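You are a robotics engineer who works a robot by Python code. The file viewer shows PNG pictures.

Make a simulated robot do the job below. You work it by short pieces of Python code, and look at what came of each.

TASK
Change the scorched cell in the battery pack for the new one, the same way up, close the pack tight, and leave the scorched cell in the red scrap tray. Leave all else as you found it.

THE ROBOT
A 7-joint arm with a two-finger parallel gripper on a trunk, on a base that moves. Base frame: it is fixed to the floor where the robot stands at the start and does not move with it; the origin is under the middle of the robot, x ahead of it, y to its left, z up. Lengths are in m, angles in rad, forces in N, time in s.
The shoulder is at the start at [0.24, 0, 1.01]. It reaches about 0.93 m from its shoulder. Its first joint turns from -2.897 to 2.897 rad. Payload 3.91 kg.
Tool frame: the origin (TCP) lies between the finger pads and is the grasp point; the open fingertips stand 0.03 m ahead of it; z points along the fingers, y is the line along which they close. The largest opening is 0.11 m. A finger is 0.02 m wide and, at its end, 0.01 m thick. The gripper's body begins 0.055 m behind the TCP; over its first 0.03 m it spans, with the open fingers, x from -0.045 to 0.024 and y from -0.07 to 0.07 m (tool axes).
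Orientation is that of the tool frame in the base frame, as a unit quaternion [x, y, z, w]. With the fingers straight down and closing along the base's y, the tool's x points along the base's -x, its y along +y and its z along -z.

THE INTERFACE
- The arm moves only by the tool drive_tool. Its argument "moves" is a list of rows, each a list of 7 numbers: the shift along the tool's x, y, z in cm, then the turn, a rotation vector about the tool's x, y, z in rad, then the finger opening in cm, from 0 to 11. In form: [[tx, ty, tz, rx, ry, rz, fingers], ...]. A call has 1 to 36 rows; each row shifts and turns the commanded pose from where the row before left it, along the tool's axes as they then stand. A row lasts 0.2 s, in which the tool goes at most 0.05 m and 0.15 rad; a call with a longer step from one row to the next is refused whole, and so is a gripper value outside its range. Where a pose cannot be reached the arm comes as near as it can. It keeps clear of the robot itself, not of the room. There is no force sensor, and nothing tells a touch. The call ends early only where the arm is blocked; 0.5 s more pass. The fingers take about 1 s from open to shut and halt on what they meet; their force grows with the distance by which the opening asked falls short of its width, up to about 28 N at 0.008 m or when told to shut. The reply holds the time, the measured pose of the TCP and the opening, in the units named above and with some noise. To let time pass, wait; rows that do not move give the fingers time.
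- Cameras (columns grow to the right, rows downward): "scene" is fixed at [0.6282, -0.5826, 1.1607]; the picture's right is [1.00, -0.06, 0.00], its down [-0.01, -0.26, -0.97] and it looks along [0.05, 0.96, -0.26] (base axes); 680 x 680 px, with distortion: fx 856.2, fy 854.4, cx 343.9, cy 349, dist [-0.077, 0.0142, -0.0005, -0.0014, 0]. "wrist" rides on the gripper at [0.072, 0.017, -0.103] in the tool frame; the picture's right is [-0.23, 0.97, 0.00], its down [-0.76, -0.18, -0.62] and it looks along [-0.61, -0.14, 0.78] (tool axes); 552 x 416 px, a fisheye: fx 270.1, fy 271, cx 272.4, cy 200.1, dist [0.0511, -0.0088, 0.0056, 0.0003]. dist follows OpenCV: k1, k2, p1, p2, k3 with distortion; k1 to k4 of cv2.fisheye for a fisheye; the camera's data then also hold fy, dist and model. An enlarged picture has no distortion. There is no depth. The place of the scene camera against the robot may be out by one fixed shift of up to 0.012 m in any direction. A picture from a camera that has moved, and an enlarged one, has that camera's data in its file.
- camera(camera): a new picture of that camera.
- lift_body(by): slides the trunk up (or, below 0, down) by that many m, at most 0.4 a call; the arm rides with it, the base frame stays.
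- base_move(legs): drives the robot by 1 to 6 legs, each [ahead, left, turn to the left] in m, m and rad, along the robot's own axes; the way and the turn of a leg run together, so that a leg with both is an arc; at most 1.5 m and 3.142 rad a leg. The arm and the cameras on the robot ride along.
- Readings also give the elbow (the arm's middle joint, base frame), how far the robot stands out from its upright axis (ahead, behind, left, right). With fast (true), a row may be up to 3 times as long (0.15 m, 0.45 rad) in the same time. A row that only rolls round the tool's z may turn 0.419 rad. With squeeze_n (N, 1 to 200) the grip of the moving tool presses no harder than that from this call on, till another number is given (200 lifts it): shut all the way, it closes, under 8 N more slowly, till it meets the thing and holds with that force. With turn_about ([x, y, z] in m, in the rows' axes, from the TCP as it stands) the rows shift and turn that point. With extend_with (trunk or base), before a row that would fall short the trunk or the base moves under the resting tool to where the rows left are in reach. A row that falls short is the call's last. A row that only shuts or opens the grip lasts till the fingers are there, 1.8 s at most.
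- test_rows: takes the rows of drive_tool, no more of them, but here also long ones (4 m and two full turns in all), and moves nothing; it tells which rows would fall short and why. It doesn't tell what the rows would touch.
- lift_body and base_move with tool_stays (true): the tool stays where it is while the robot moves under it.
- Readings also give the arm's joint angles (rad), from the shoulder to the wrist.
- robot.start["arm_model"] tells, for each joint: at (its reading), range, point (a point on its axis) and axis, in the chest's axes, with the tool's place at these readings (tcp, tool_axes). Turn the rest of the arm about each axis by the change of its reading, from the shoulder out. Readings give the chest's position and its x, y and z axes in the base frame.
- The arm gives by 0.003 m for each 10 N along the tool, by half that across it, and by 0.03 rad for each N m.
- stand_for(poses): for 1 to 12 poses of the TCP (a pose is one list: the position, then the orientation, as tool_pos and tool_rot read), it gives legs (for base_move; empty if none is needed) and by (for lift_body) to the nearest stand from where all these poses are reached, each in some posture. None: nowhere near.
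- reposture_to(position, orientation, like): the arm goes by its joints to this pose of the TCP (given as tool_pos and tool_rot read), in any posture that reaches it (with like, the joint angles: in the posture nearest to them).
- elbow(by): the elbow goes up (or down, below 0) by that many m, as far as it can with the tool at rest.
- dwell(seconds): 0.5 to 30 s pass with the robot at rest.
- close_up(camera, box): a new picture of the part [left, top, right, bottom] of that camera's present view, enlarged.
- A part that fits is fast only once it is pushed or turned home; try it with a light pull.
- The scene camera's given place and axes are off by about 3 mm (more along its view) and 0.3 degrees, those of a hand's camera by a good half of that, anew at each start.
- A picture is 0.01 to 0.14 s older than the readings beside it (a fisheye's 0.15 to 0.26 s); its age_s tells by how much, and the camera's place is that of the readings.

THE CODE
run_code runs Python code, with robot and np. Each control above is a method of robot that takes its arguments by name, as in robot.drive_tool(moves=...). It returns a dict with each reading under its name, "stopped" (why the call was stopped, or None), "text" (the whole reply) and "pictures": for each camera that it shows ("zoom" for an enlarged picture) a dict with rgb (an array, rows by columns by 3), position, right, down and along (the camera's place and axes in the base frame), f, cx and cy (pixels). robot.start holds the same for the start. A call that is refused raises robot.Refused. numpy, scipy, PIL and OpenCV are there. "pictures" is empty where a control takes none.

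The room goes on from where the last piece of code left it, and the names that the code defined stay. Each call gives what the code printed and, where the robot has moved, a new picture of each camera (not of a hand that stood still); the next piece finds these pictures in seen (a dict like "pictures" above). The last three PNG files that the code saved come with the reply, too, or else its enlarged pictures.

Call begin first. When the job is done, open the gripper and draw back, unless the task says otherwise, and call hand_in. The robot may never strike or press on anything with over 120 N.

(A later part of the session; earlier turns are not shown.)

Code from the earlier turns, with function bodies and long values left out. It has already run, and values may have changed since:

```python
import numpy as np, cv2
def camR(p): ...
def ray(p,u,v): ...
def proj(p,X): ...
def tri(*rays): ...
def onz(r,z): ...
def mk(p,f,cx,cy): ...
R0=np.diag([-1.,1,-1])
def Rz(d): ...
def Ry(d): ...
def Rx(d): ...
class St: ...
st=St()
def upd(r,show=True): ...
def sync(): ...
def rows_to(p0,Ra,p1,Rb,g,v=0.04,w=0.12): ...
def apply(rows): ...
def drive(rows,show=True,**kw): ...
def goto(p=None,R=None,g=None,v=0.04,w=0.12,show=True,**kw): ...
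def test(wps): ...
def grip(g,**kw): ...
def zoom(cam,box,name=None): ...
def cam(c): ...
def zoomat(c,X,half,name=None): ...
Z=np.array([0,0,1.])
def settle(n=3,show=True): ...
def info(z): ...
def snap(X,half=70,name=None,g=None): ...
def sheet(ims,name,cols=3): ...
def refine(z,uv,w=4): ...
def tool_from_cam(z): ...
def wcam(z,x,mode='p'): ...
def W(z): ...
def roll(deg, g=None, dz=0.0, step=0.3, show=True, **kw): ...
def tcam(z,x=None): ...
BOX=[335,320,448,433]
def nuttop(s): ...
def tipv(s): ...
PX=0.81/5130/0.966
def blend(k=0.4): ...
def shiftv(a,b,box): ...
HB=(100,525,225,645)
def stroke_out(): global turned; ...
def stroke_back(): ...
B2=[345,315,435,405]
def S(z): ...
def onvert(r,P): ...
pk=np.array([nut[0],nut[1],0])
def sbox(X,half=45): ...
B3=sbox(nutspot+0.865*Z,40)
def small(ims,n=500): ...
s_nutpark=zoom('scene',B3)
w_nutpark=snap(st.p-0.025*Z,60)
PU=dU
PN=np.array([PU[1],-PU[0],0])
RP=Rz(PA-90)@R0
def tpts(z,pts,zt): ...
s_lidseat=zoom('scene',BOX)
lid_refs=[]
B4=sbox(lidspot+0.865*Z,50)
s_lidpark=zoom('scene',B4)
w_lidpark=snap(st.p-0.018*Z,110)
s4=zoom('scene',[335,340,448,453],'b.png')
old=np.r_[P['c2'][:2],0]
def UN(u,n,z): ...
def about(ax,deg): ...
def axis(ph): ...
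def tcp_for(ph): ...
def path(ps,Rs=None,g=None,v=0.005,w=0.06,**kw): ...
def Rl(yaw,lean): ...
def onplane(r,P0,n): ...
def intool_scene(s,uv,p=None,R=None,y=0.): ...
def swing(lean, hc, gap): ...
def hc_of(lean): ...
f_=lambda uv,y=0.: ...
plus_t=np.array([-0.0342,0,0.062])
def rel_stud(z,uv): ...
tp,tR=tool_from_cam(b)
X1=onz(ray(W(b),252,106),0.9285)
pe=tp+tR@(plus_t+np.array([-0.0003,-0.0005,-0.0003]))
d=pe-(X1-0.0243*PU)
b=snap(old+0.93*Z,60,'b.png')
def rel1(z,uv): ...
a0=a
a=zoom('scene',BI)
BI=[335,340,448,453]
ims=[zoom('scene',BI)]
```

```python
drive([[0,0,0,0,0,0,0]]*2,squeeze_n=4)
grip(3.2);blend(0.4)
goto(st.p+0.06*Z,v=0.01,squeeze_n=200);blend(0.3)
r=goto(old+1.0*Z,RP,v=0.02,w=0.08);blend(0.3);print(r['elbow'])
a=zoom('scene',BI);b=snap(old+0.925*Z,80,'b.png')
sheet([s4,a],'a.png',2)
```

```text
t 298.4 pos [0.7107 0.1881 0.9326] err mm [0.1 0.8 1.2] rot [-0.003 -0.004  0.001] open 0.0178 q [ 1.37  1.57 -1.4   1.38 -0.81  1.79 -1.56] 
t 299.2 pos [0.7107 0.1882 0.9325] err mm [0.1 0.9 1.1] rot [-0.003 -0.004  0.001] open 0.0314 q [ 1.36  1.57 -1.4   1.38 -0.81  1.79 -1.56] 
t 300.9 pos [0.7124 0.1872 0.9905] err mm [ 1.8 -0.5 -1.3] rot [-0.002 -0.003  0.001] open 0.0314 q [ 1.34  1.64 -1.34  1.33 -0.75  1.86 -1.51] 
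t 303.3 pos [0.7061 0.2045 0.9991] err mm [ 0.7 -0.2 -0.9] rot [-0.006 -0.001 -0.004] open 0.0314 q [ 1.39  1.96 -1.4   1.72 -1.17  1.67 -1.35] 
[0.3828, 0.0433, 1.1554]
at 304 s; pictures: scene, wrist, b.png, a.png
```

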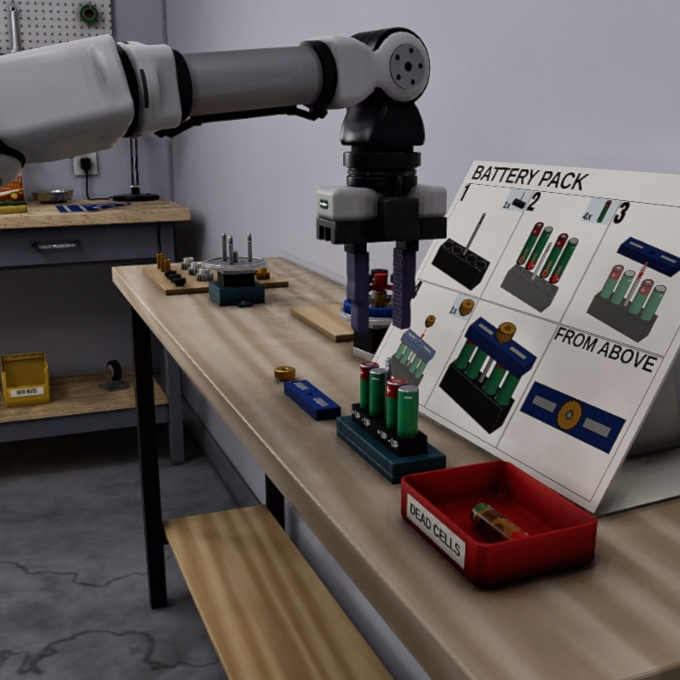

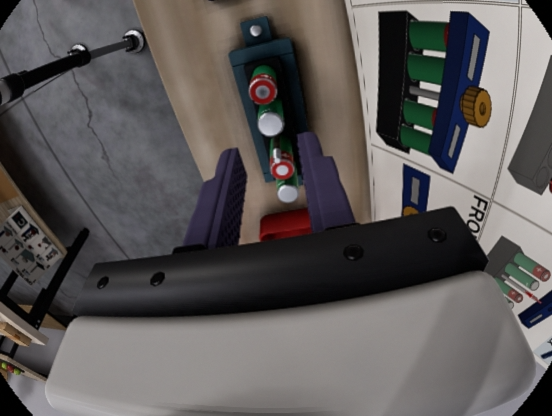

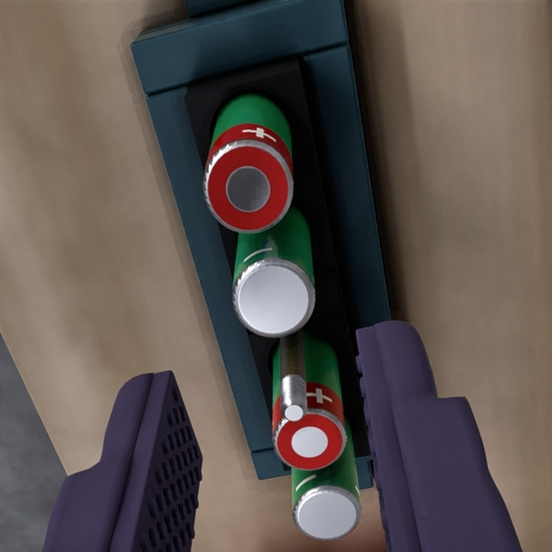

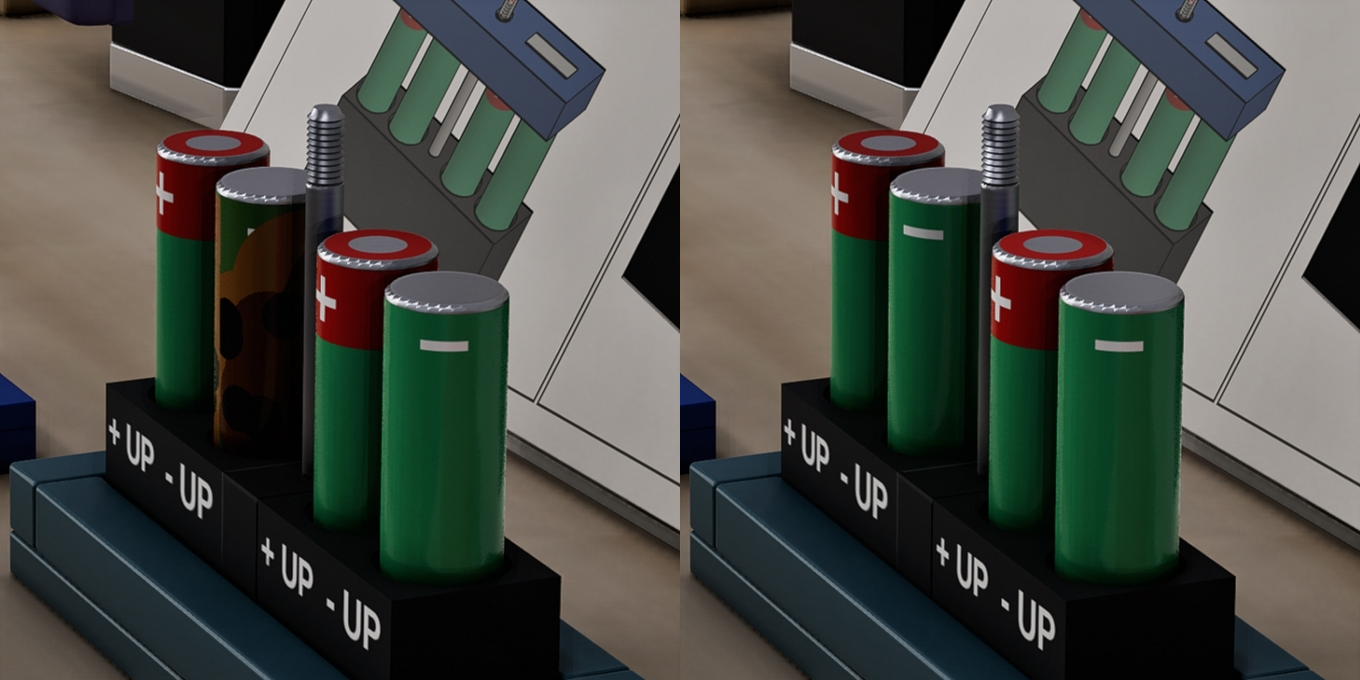

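```python
s_new=a
lp=np.array([0.6406,0.3435,0.882])
goto(np.r_[lp[:2],1.0],RP,g=4.5,v=0.025);blend(0.3)
goto(lp+0.03*Z,v=0.015);blend(0.3)
goto(lp+0.0003*Z,v=0.006);blend(0.3)
a=zoom('scene',B4);b=snap(st.p-0.018*Z,110)
sheet([s_lidpark,a,w_lidpark,b],'a.png',2)
```

```text
t 306.2 pos [0.6383 0.3434 1.0012] err mm [-2.3 -0.1  1.2] rot [-0.004 -0.002 -0.004] open 0.0443 q [ 1.28  1.95 -1.27  2.02 -1.11  1.66 -0.92] 
t 307.8 pos [0.6397 0.3446 0.9111] err mm [-0.9  1.1 -0.9] rot [-0.002  0.    -0.003] open 0.0443 q [ 1.26  1.85 -1.44  2.11 -1.27  1.53 -0.87] 
t 309.2 pos [0.6392 0.3435 0.8831] err mm [-1.4  0.   0.8] rot [-0.001  0.    -0.002] open 0.0443 q [ 1.26  1.82 -1.51  2.13 -1.33  1.5  -0.86]
at 310 s; pictures: scene, wrist, a.png
```

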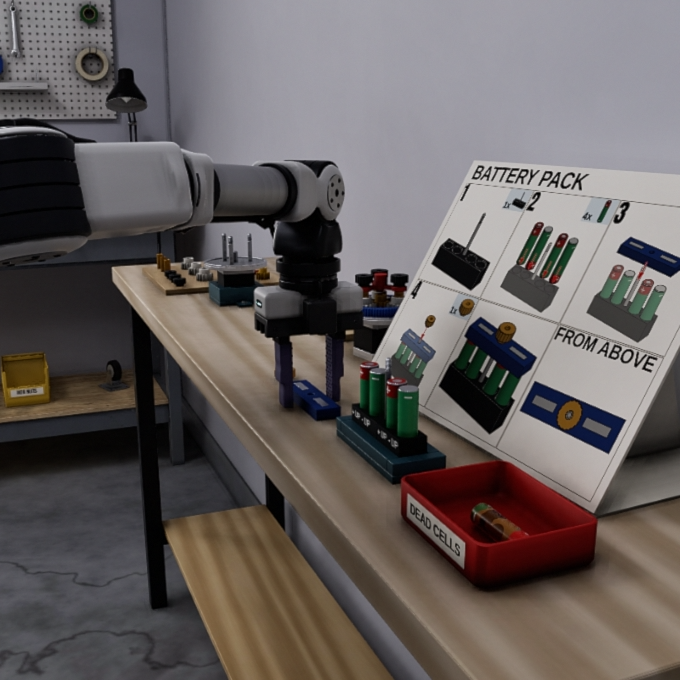

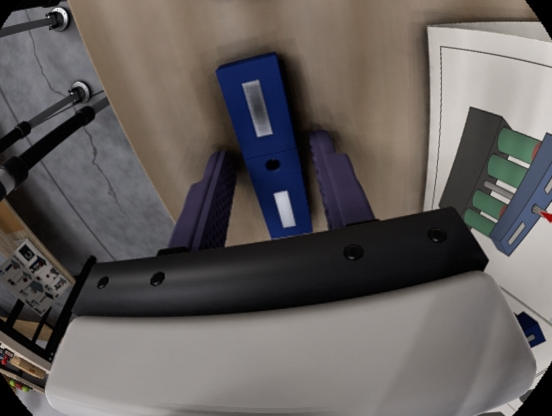

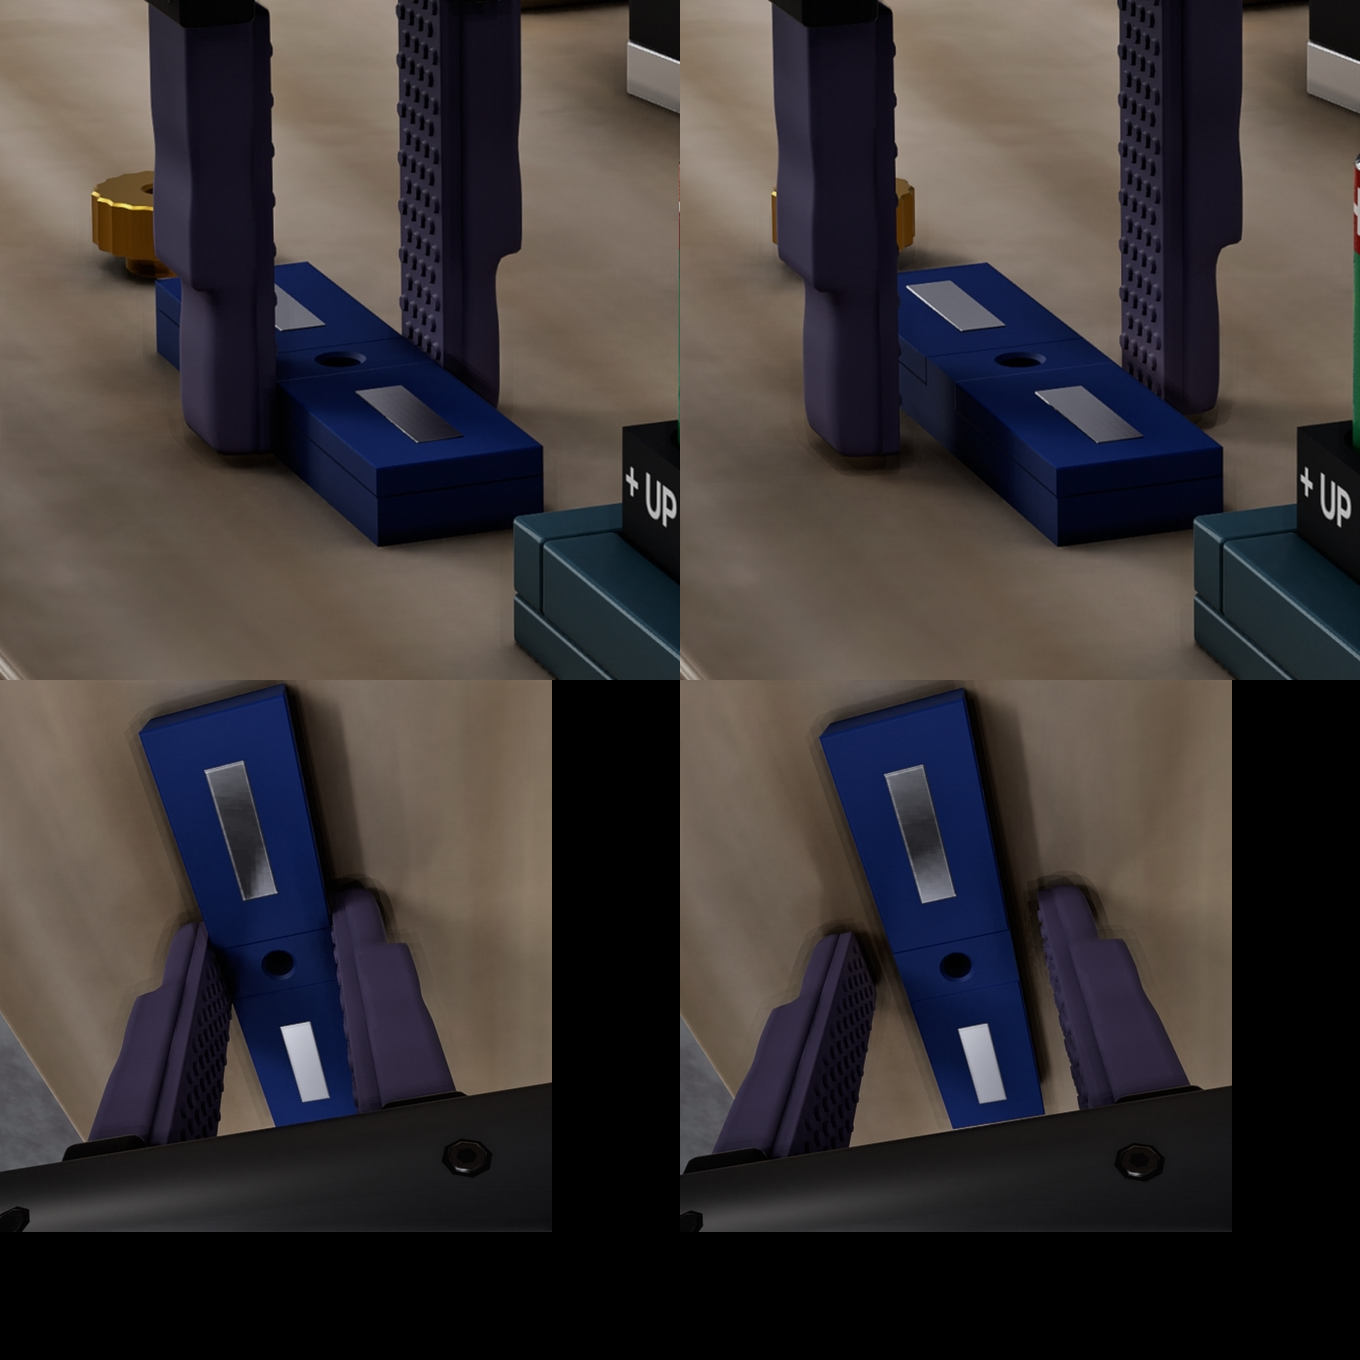

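```python
goto(st.p+0.0012*PN-0.0006*Z);grip(0)
WB=[160,0,380,220]
w_l=zoom('wrist',WB)
r=goto(st.p+0.015*Z,v=0.004)
assert r['opening']>0.02
goto(np.r_[st.p[:2],0.995],v=0.02);blend(0.3)
goto(pk+0.995*Z,RP,v=0.02);blend(0.3)
goto(pk-0.0007*PN+0.9805*Z,RP,v=0.005);blend(0.3);settle(1)
a=zoom('scene',BOX);b=zoom('wrist',WB)
print('lid in hand vs ref',shiftv(lid_refs[-1][2],b,(190,130,310,330)),'scene lid',shiftv(lid_refs[-1][1],a,(340,130,580,300)),'holder',shiftv(lid_refs[-1][1],a,HB))
sheet([lid_refs[-1][1],a,lid_refs[-1][2],b],'a.png',2)
```

```text
t 310.7 pos [0.6407 0.3434 0.8819] err mm [-0.6 -0.5 -0. ] rot [-0.002 -0.002 -0.001] open 0.0443 q [ 1.26  1.82 -1.51  2.13 -1.33  1.5  -0.86] 
t 311.5 pos [0.6407 0.3434 0.8818] err mm [-0.6 -0.5 -0.1] rot [-0.002 -0.002 -0.001] open 0.0278 q [ 1.26  1.82 -1.51  2.13 -1.33  1.5  -0.86] 
t 312.7 pos [0.6399 0.3442 0.8959] err mm [-1.4  0.3 -1. ] rot [-0.001  0.    -0.001] open 0.0278 q [ 1.26  1.83 -1.48  2.12 -1.3   1.52 -0.87] 
t 314.2 pos [0.6418 0.3433 0.9962] err mm [ 0.5 -0.6  1.2] rot [-0.001  0.    -0.001] open 0.0278 q [ 1.27  1.94 -1.28  2.01 -1.12  1.66 -0.92] 
t 316.5 pos [0.7133 0.1883 0.9931] err mm [ 1.7  0.9 -1.9] rot [ 0.    -0.     0.006] open 0.0278 q [ 1.37  1.85 -1.35  1.68 -1.26  1.75 -1.37] 
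t 317.5 pos [0.7107 0.1869 0.9802] err mm [-0.2 -0.3 -0.3] rot [ 0.    -0.     0.006] open 0.0278 q [ 1.38  1.84 -1.37  1.7  -1.28  1.73 -1.37] 
avg [0.7108 0.187  0.9801] err [-0.07 -0.09 -0.31] sd [0. 0. 0.] rot [ 0.     -0.      0.0041] open 0.0278
lid in hand vs ref (0, -2, 0.9) scene lid (5, 3, 0.95) holder (-5, 0, 0.99)
at 318 s; pictures: scene, wrist, a.png
```

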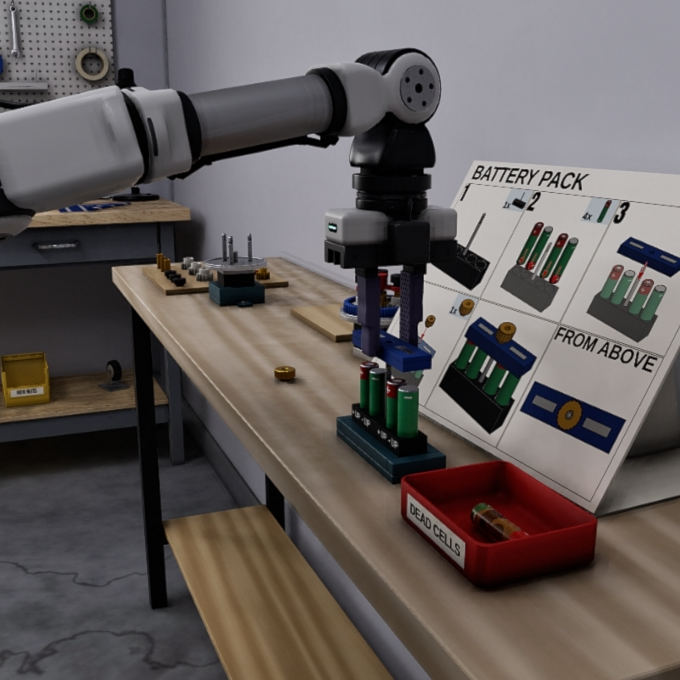

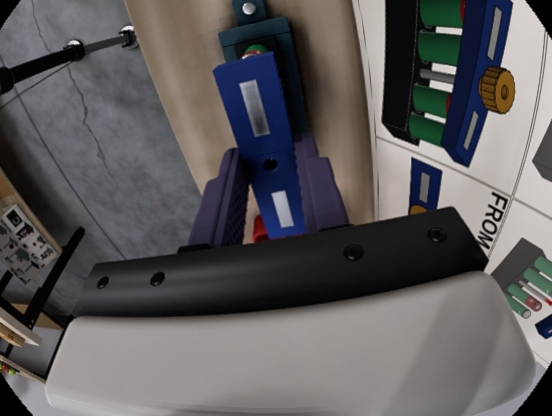

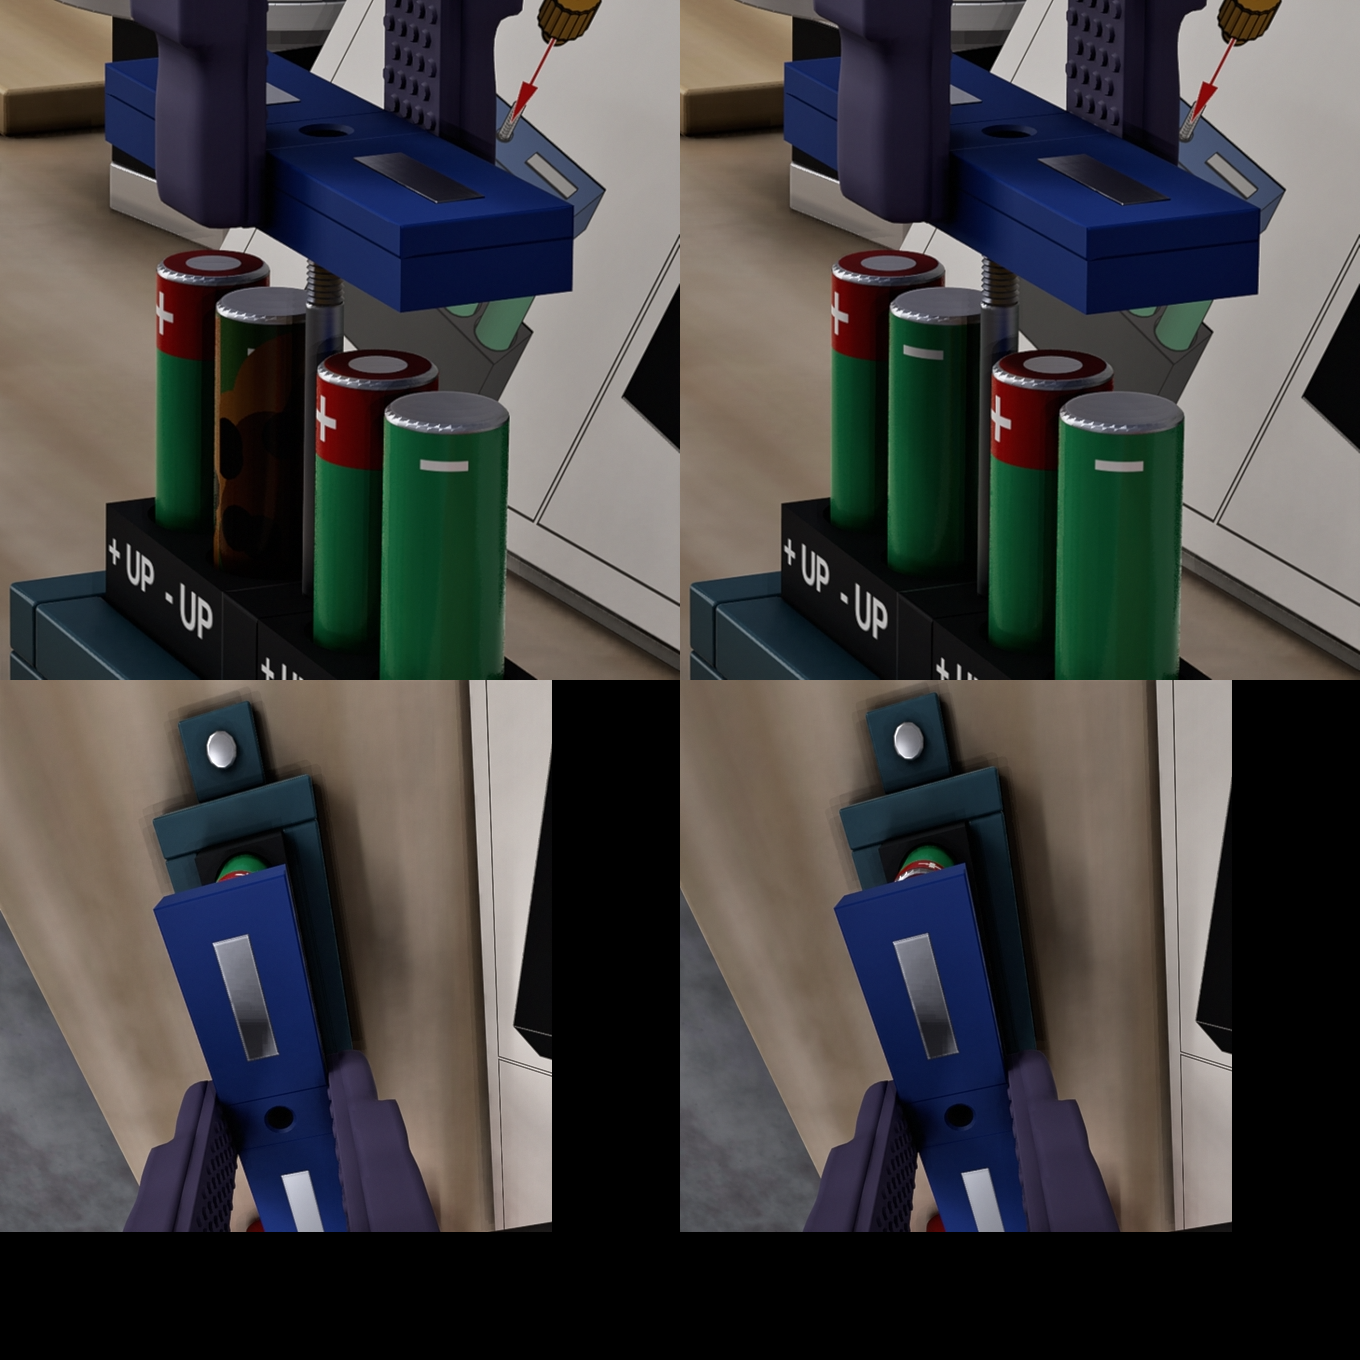

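```python
def bright(z,g=0.55): return (255*(z['rgb']/255.)**g).astype(np.uint8)
ims=[cv2.resize(bright(x)[0:276,100:376],(552,552),interpolation=cv2.INTER_CUBIC) for x in [lid_refs[0][2],lid_refs[2][2],lid_refs[4][2],b]]
sheet(ims,'a.png',2)
def bolt(z):
    im=z['rgb'][20:130,170:280].astype(float);m=(im.min(2)>110)&(im[...,2]>=im[...,0]-3)
    n,l,s_,c=cv2.connectedComponentsWithStats(m.astype(np.uint8));k=1+np.argmax(s_[1:,4]);return c[k]+[170,20]
for zz,tz in [(x[2],x[0][2]) for x in lid_refs]+[(b,st.p[2])]:
    uv=bolt(zz);print(uv,tz,onz(ray(tcam(zz),*uv),tz-0.8585)*1000)
```

```text
[209.8415  68.6452] 0.9554100000000001 [79.3828 -3.5927 96.91  ]
[209.9504  69.8451] 0.9594100000000001 [ 79.2554  -4.0298 100.91  ]
[213.4507  68.2619] 0.9654100000000001 [ 79.5956  -3.4491 106.91  ]
[213.2057  67.9794] 0.9734100000000001 [ 79.965  -4.235 114.91 ]
[219.2948  69.6982] 0.9804100000000002 [ 79.3653  -3.049  121.91  ]
[224.914   61.8718] 0.9804100000000002 [ 80.875   -0.6865 121.91  ]
at 318 s; pictures: a.png
```

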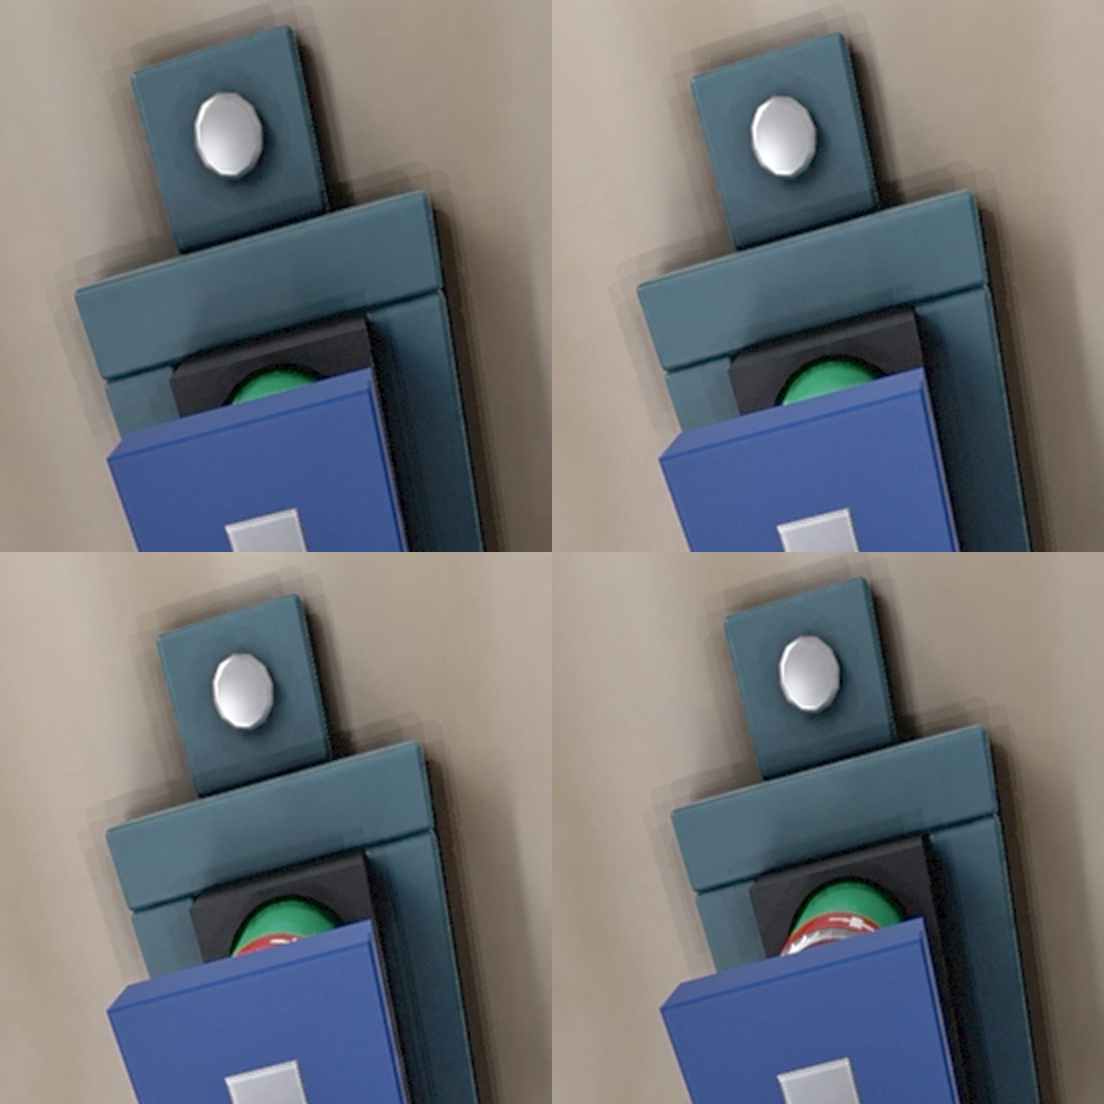

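```python
goto(st.p+0.0010*PU,Rz(-0.7)@st.R)
ims=[zoom('scene',BOX)]
LB=(340,130,580,300)
def lidpos(s):
    # near corner and far corner of the lid's top front edge against the seated picture
    A=cv2.cvtColor(s_lidseat['rgb'],cv2.COLOR_RGB2GRAY).astype(np.float32);Bm=cv2.cvtColor(s['rgb'],cv2.COLOR_RGB2GRAY).astype(np.float32)
    x0,y0,x1,y1=345,315,490,440
    res=cv2.matchTemplate(Bm[60:470,300:540],A[y0:y1,x0:x1],cv2.TM_CCOEFF_NORMED);_,mx,_,l=cv2.minMaxLoc(res)
    return l[0]+300-x0,round(-(l[1]+60-y0)*PX*1000*0.96,1),round(mx,2)
print(lidpos(ims[0]))
for dz in (0.003,0.003,0.004,0.006):
    h0=lidpos(ims[-1])[1]
    goto(st.p-dz*Z,v=0.002);ims.append(zoom('scene',BOX));lp_=lidpos(ims[-1]);print(lp_)
    if h0-lp_[1]<dz*1000-2: break
sheet(small(ims),'a.png',3)
```

```text
t 318.6 pos [0.7111 0.1876 0.9806] err mm [ 0.6 -0.4  0.2] rot [ 0.    -0.     0.001] open 0.0278 q [ 1.38  1.84 -1.37  1.7  -1.28  1.73 -1.35] 
(-4, 27.9, 0.82)
t 319.2 pos [0.7114 0.1875 0.9766] err mm [ 0.9 -0.5 -0.8] rot [0.003 0.    0.001] open 0.0278 q [ 1.38  1.83 -1.37  1.71 -1.28  1.72 -1.35] 
(-1, 23.7, 0.86)
t 319.9 pos [0.7123 0.1871 0.9746] err mm [ 1.8 -0.9  0.2] rot [0.003 0.    0.001] open 0.0278 q [ 1.38  1.83 -1.37  1.71 -1.28  1.72 -1.35] 
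(-1, 21.2, 0.88)
t 320.8 pos [0.7106 0.187  0.9698] err mm [ 0.1 -1.  -0.6] rot [ 0.    -0.     0.001] open 0.0278 q [ 1.39  1.82 -1.38  1.72 -1.29  1.72 -1.35] 
(-3, 16.0, 0.92)
t 321.7 pos [0.7099 0.1865 0.9627] err mm [-0.6 -1.5 -1.7] rot [0.003 0.    0.001] open 0.0278 q [ 1.39  1.82 -1.39  1.73 -1.3   1.71 -1.35] 
(-5, 9.3, 0.97)
at 322 s; pictures: scene, wrist, a.png
```

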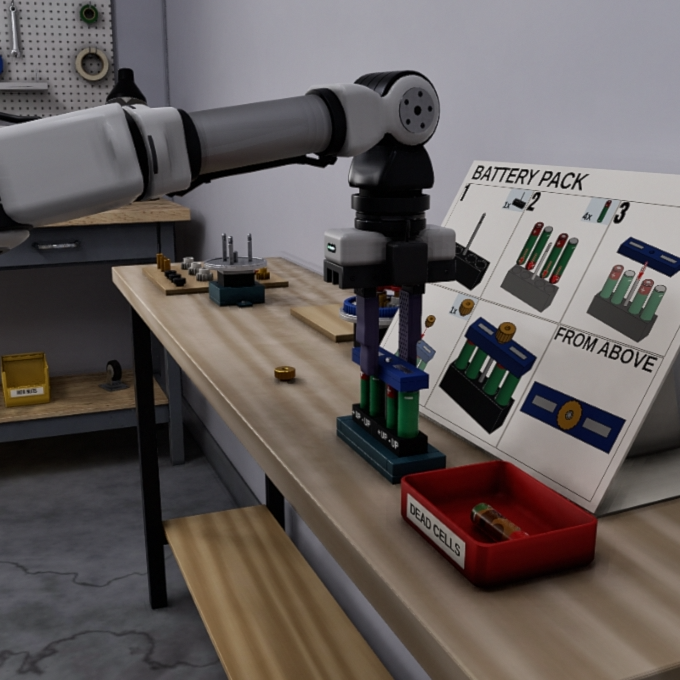

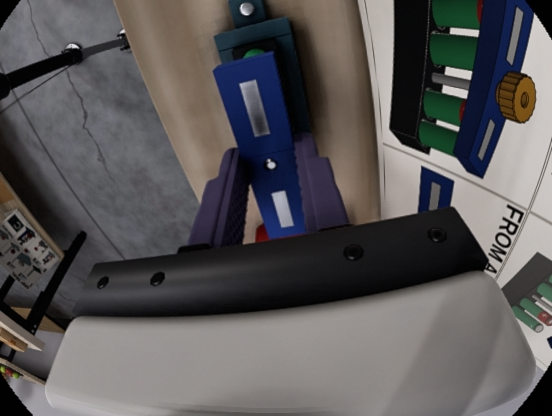

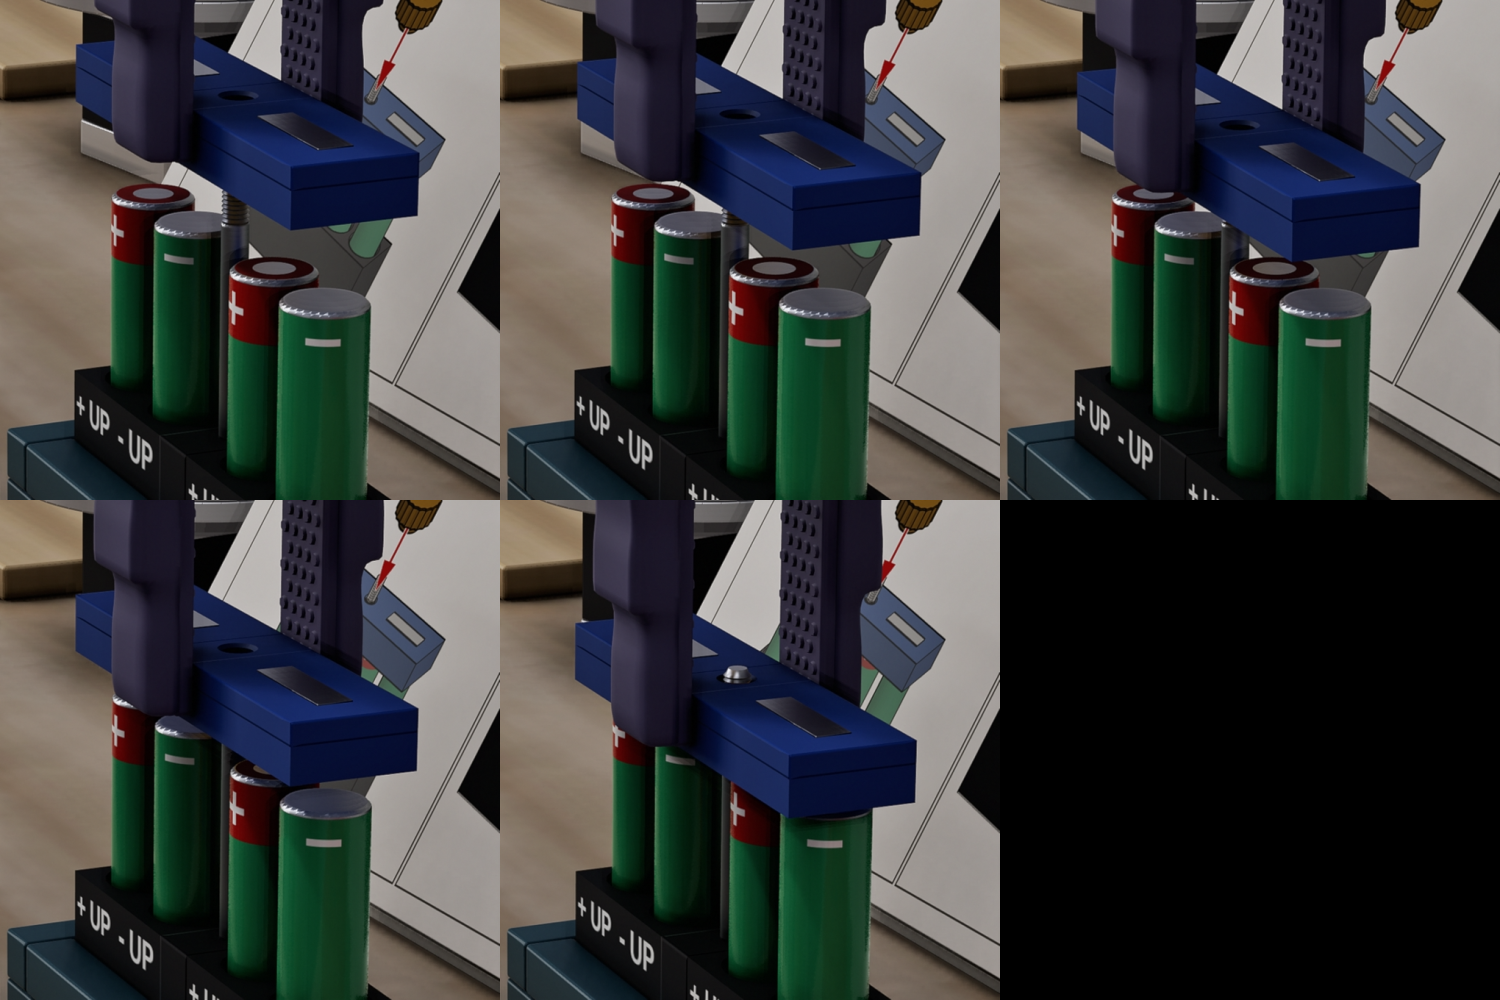

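```python
ims=[]
h=lidpos(zoom('scene',BOX))[1]
for dz in (0.003,0.003,0.002,0.002,0.002):
    goto(st.p-dz*Z,v=0.0015);ims.append(zoom('scene',BOX));lp_=lidpos(ims[-1]);print(lp_)
    if h-lp_[1]<0.6: break
    h=lp_[1]
sheet([s_lidseat,ims[-1]],'a.png',2)
```

```text
t 322.3 pos [0.7112 0.1869 0.9607] err mm [ 0.7 -1.1 -0.7] rot [0.003 0.    0.001] open 0.0278 q [ 1.39  1.81 -1.39  1.73 -1.3   1.7  -1.35] 
(-6, 6.9, 0.98)
t 323.1 pos [0.7104 0.1885 0.9576] err mm [-0.1  0.5 -0.8] rot [ 0.    -0.     0.001] open 0.0278 q [ 1.39  1.81 -1.4   1.73 -1.31  1.7  -1.34] 
(-5, 4.2, 0.98)
t 323.9 pos [0.7101 0.1889 0.956 ] err mm [-0.4  0.9 -0.4] rot [ 0.    -0.003  0.001] open 0.0278 q [ 1.39  1.81 -1.4   1.74 -1.31  1.7  -1.34] 
(-11, 2.8, 0.98)
t 324.7 pos [0.7104 0.1881 0.9541] err mm [-0.1  0.1 -0.3] rot [ 0.    -0.     0.001] open 0.0278 q [ 1.39  1.8  -1.4   1.74 -1.31  1.7  -1.34] 
(-10, 1.1, 0.98)
t 325.2 pos [0.711  0.1887 0.9532] err mm [0.5 0.7 0.8] rot [ 0.    -0.     0.001] open 0.0278 q [ 1.39  1.8  -1.4   1.74 -1.31  1.69 -1.34] 
(-10, -0.2, 0.97)
at 325 s; pictures: scene, wrist, a.png
```

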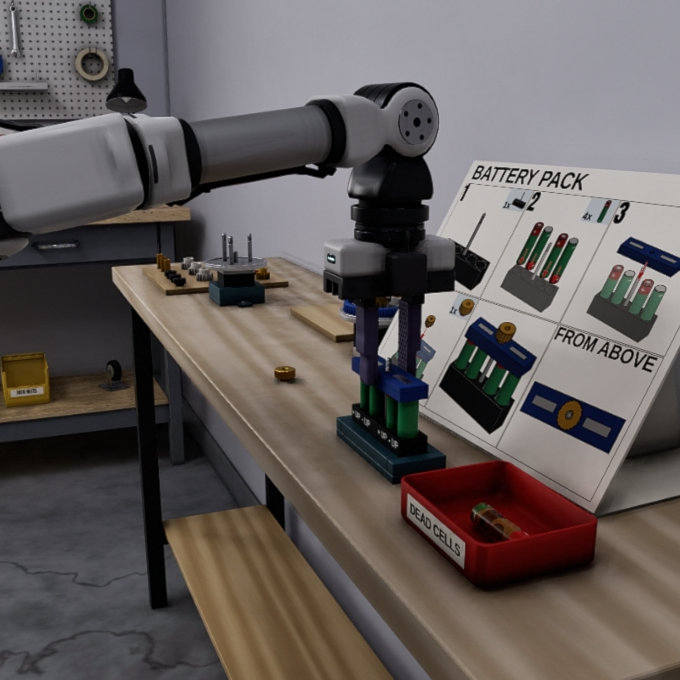

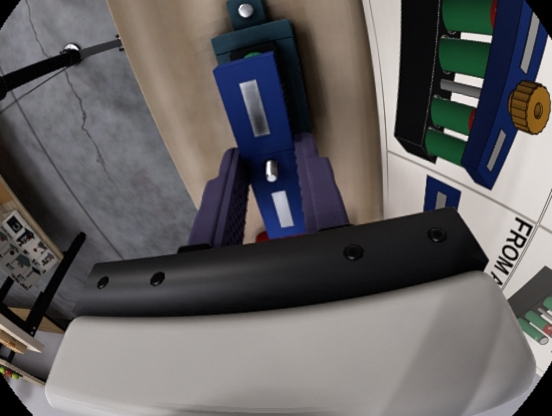

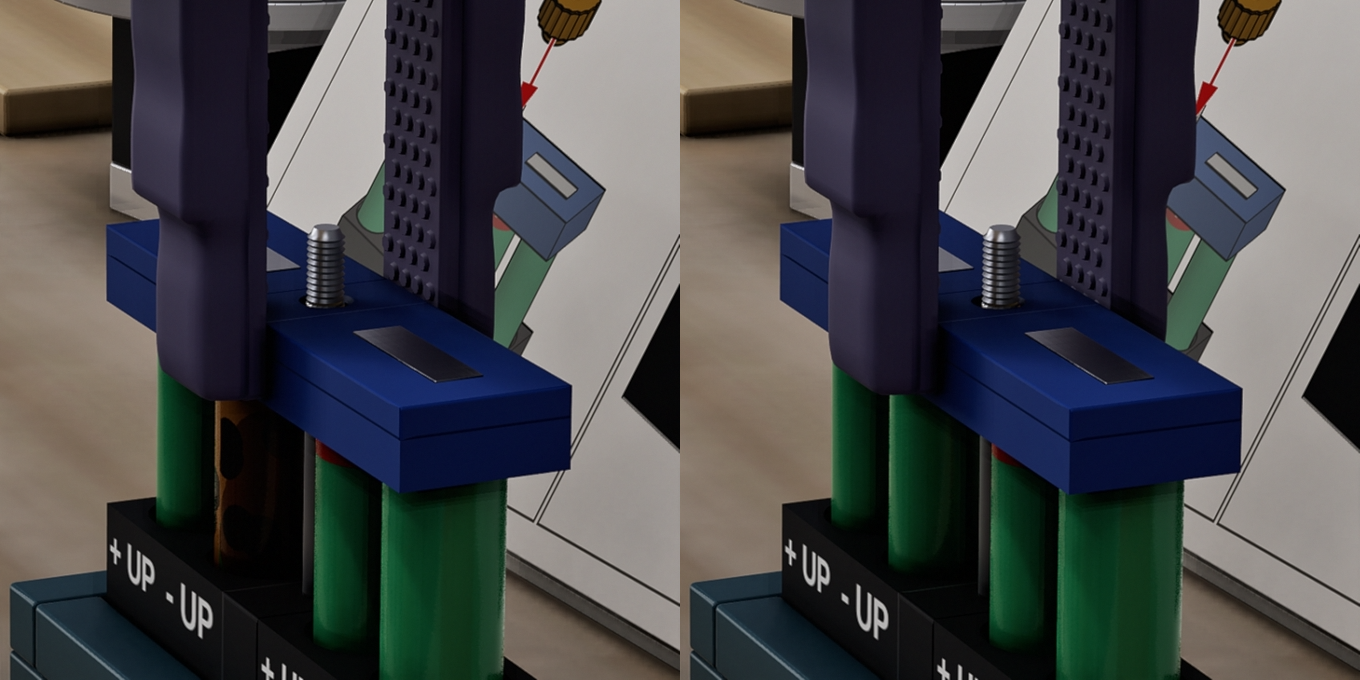

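```python
goto(st.p+0.0003*PN-0.0005*Z)
grip(4.5);blend(0.4)
RN=Rz(-80)@R0
goto(pk+0.995*Z,v=0.012);blend(0.3)
goto(pk+0.995*Z,RN);blend(0.3)
s_lid2=zoom('scene',BOX);w_stud=snap(pk+0.94*Z,50);print(lidpos(s_lid2))
npk=np.array([0.6098,0.4394,0.8838])
goto(np.r_[npk[:2],0.995],RN,v=0.025);blend(0.3)
goto(npk+0.03*Z,g=4,v=0.02);blend(0.3)
goto(npk+0.0005*Z,v=0.006);blend(0.3)
a=zoom('scene',B3);b=snap(st.p-0.025*Z,60)
sheet(small([s_lid2,s_nutpark,a,w_stud,w_nutpark,b]),'a.png',3)
```

```text
t 325.6 pos [0.7103 0.1885 0.9534] err mm [-0.5  0.4  1.5] rot [-0.001 -0.002  0.001] open 0.0278 q [ 1.39  1.8  -1.4   1.74 -1.31  1.69 -1.34] 
t 326.4 pos [0.7116 0.1875 0.9509] err mm [ 0.8 -0.6 -1. ] rot [ 0.005 -0.003  0.002] open 0.0449 q [ 1.39  1.8  -1.4   1.74 -1.31  1.69 -1.34] 
t 327.8 pos [0.7101 0.1894 0.996 ] err mm [-1.5  2.   1. ] rot [ 0.003 -0.002  0.001] open 0.0449 q [ 1.38  1.85 -1.35  1.69 -1.25  1.75 -1.36] 
t 328.8 pos [0.7124 0.1877 0.994 ] err mm [ 0.8  0.3 -1. ] rot [ 0.004  0.007 -0.006] open 0.0449 q [ 1.38  1.87 -1.36  1.68 -1.24  1.74 -1.2 ] 
(-45, 33.9, 0.42)
t 332.4 pos [0.6091 0.441  0.9954] err mm [-0.7  1.6  0.4] rot [-0.003  0.005  0.004] open 0.0449 q [ 1.06  1.97 -1.26  2.06 -1.07  1.64 -0.49] 
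t 333.7 pos [0.6107 0.4394 0.9137] err mm [ 0.9 -0.  -0.1] rot [-0.004  0.005  0.003] open 0.0401 q [ 1.05  1.88 -1.42  2.16 -1.23  1.52 -0.45] 
t 335.0 pos [0.6101 0.4376 0.883 ] err mm [ 0.3 -1.8 -1.3] rot [-0.001  0.002  0.   ] open 0.0401 q [ 1.04  1.85 -1.49  2.18 -1.29  1.48 -0.44]
at 336 s; pictures: scene, wrist, a.png
```

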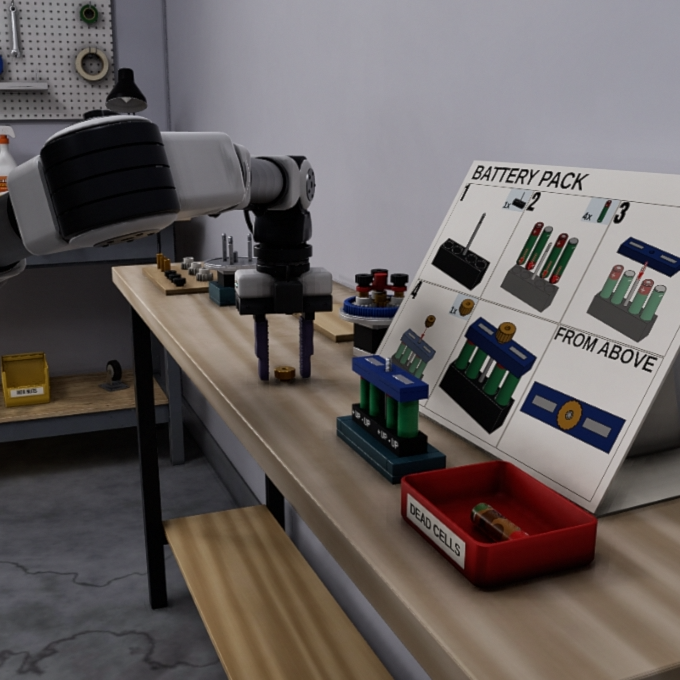

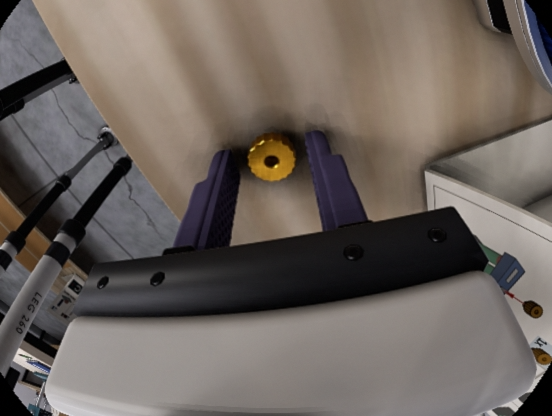

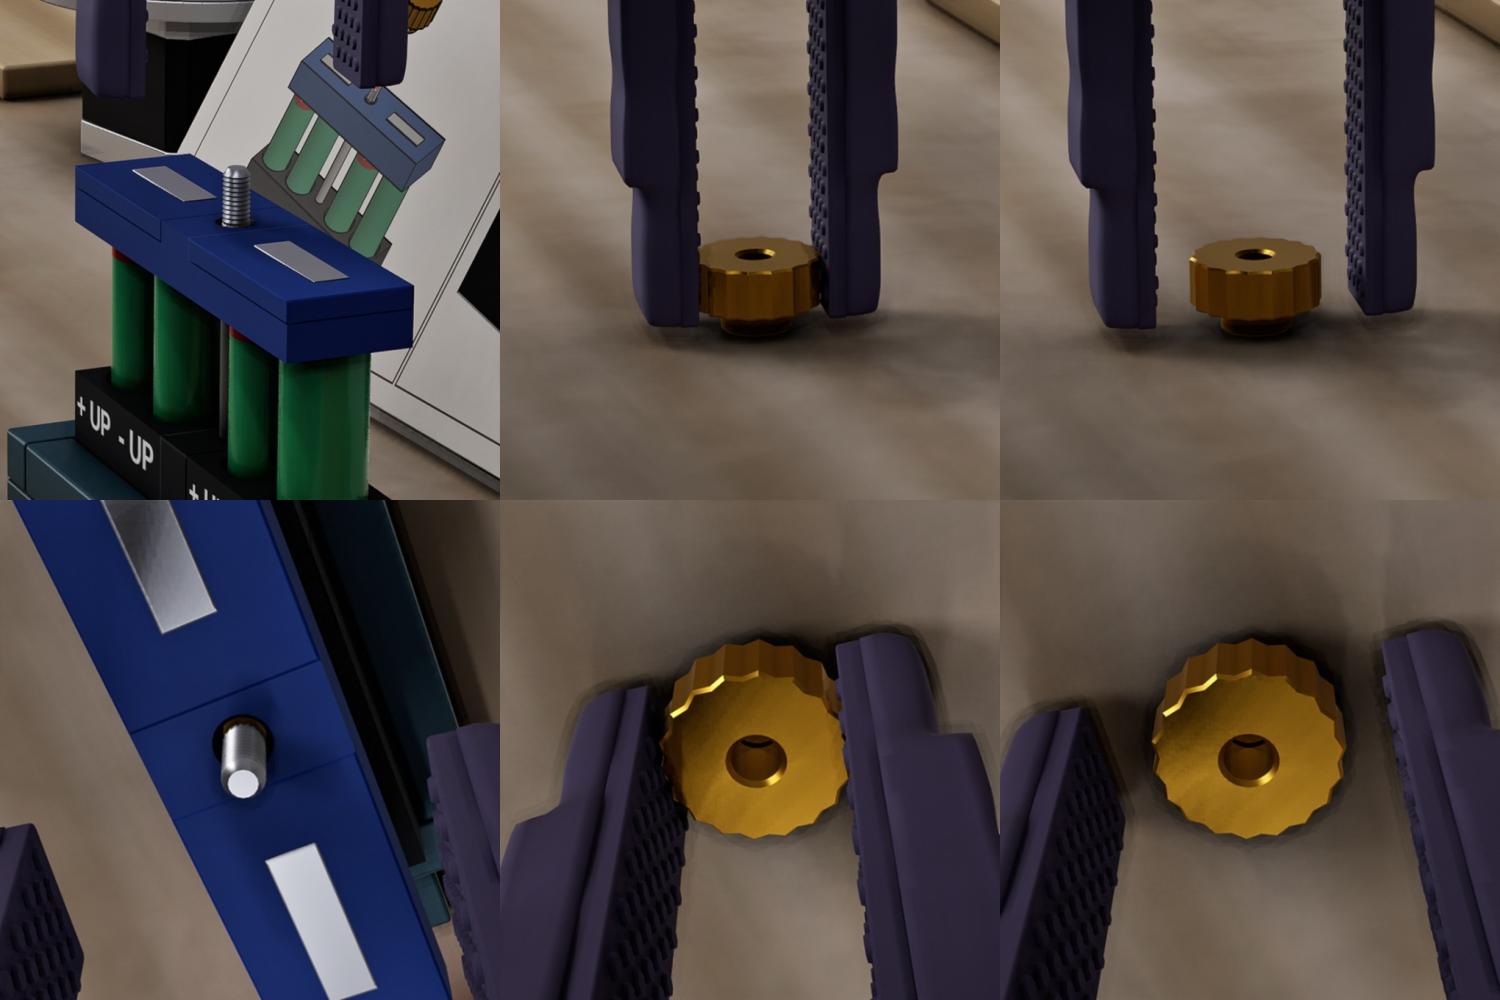

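```python
k=552/500
n0=onz(ray(tcam(w_nutpark),257*k,260*k),0.0192);n1=onz(ray(tcam(b),249*k,260*k),0.0192);print(n0,n1)
studW=onz(ray(W(w_stud),242*k,284*k),0.9456);print('stud',studW,'tool',onz(ray(tcam(w_stud),242*k,284*k),0.049))
d=n1-np.array([-0.0006,-0.0006,0.0192]);print(d)
goto(st.p+st.R@np.r_[d[:2],0]);grip(0)
WN=[215,100,325,210]
w_n=zoom('wrist',WN)
r=goto(st.p+0.015*Z,v=0.004);assert r['opening']>0.02
r=goto(np.r_[st.p[:2],0.997],v=0.02);blend(0.3);assert r['opening']>0.02
stud=np.array([0.7108,0.1872,0])
goto(stud+0.997*Z,RN,v=0.02);blend(0.3)
a=zoom('scene',B2);b=zoom('wrist',WN)
sheet([w_n,b,a],'a.png',2)
```

```text
[-0.0004 -0.0005  0.0192] [0.0008 0.0004 0.0192]
stud [0.7106 0.186  0.9456] tool [-0.0014 -0.001   0.049 ]
[ 0.0014  0.001  -0.    ]
t 336.5 pos [0.6113 0.4408 0.8849] err mm [0.7 0.4 1. ] rot [-0.001  0.002  0.   ] open 0.0401 q [ 1.04  1.85 -1.49  2.17 -1.29  1.48 -0.44] 
t 337.3 pos [0.6112 0.4407 0.885 ] err mm [0.6 0.3 1.1] rot [-0.001  0.002  0.   ] open 0.0241 q [ 1.04  1.85 -1.49  2.17 -1.29  1.48 -0.44] 
t 338.5 pos [0.6114 0.4402 0.8988] err mm [ 0.8 -0.2 -0.1] rot [0.001 0.    0.   ] open 0.0241 q [ 1.04  1.87 -1.46  2.16 -1.26  1.5  -0.45] 
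t 340.0 pos [0.6104 0.4403 0.9989] err mm [-0.2 -0.1  1.9] rot [-0.001  0.002  0.   ] open 0.0241 q [ 1.06  1.97 -1.26  2.05 -1.07  1.65 -0.5 ] 
t 343.1 pos [0.7105 0.1874 0.9961] err mm [-0.3  0.2 -0.9] rot [-0.001 -0.002  0.004] open 0.0241 q [ 1.36  1.82 -1.3   1.67 -1.29  1.8  -1.2 ]
at 343 s; pictures: scene, wrist, a.png
```

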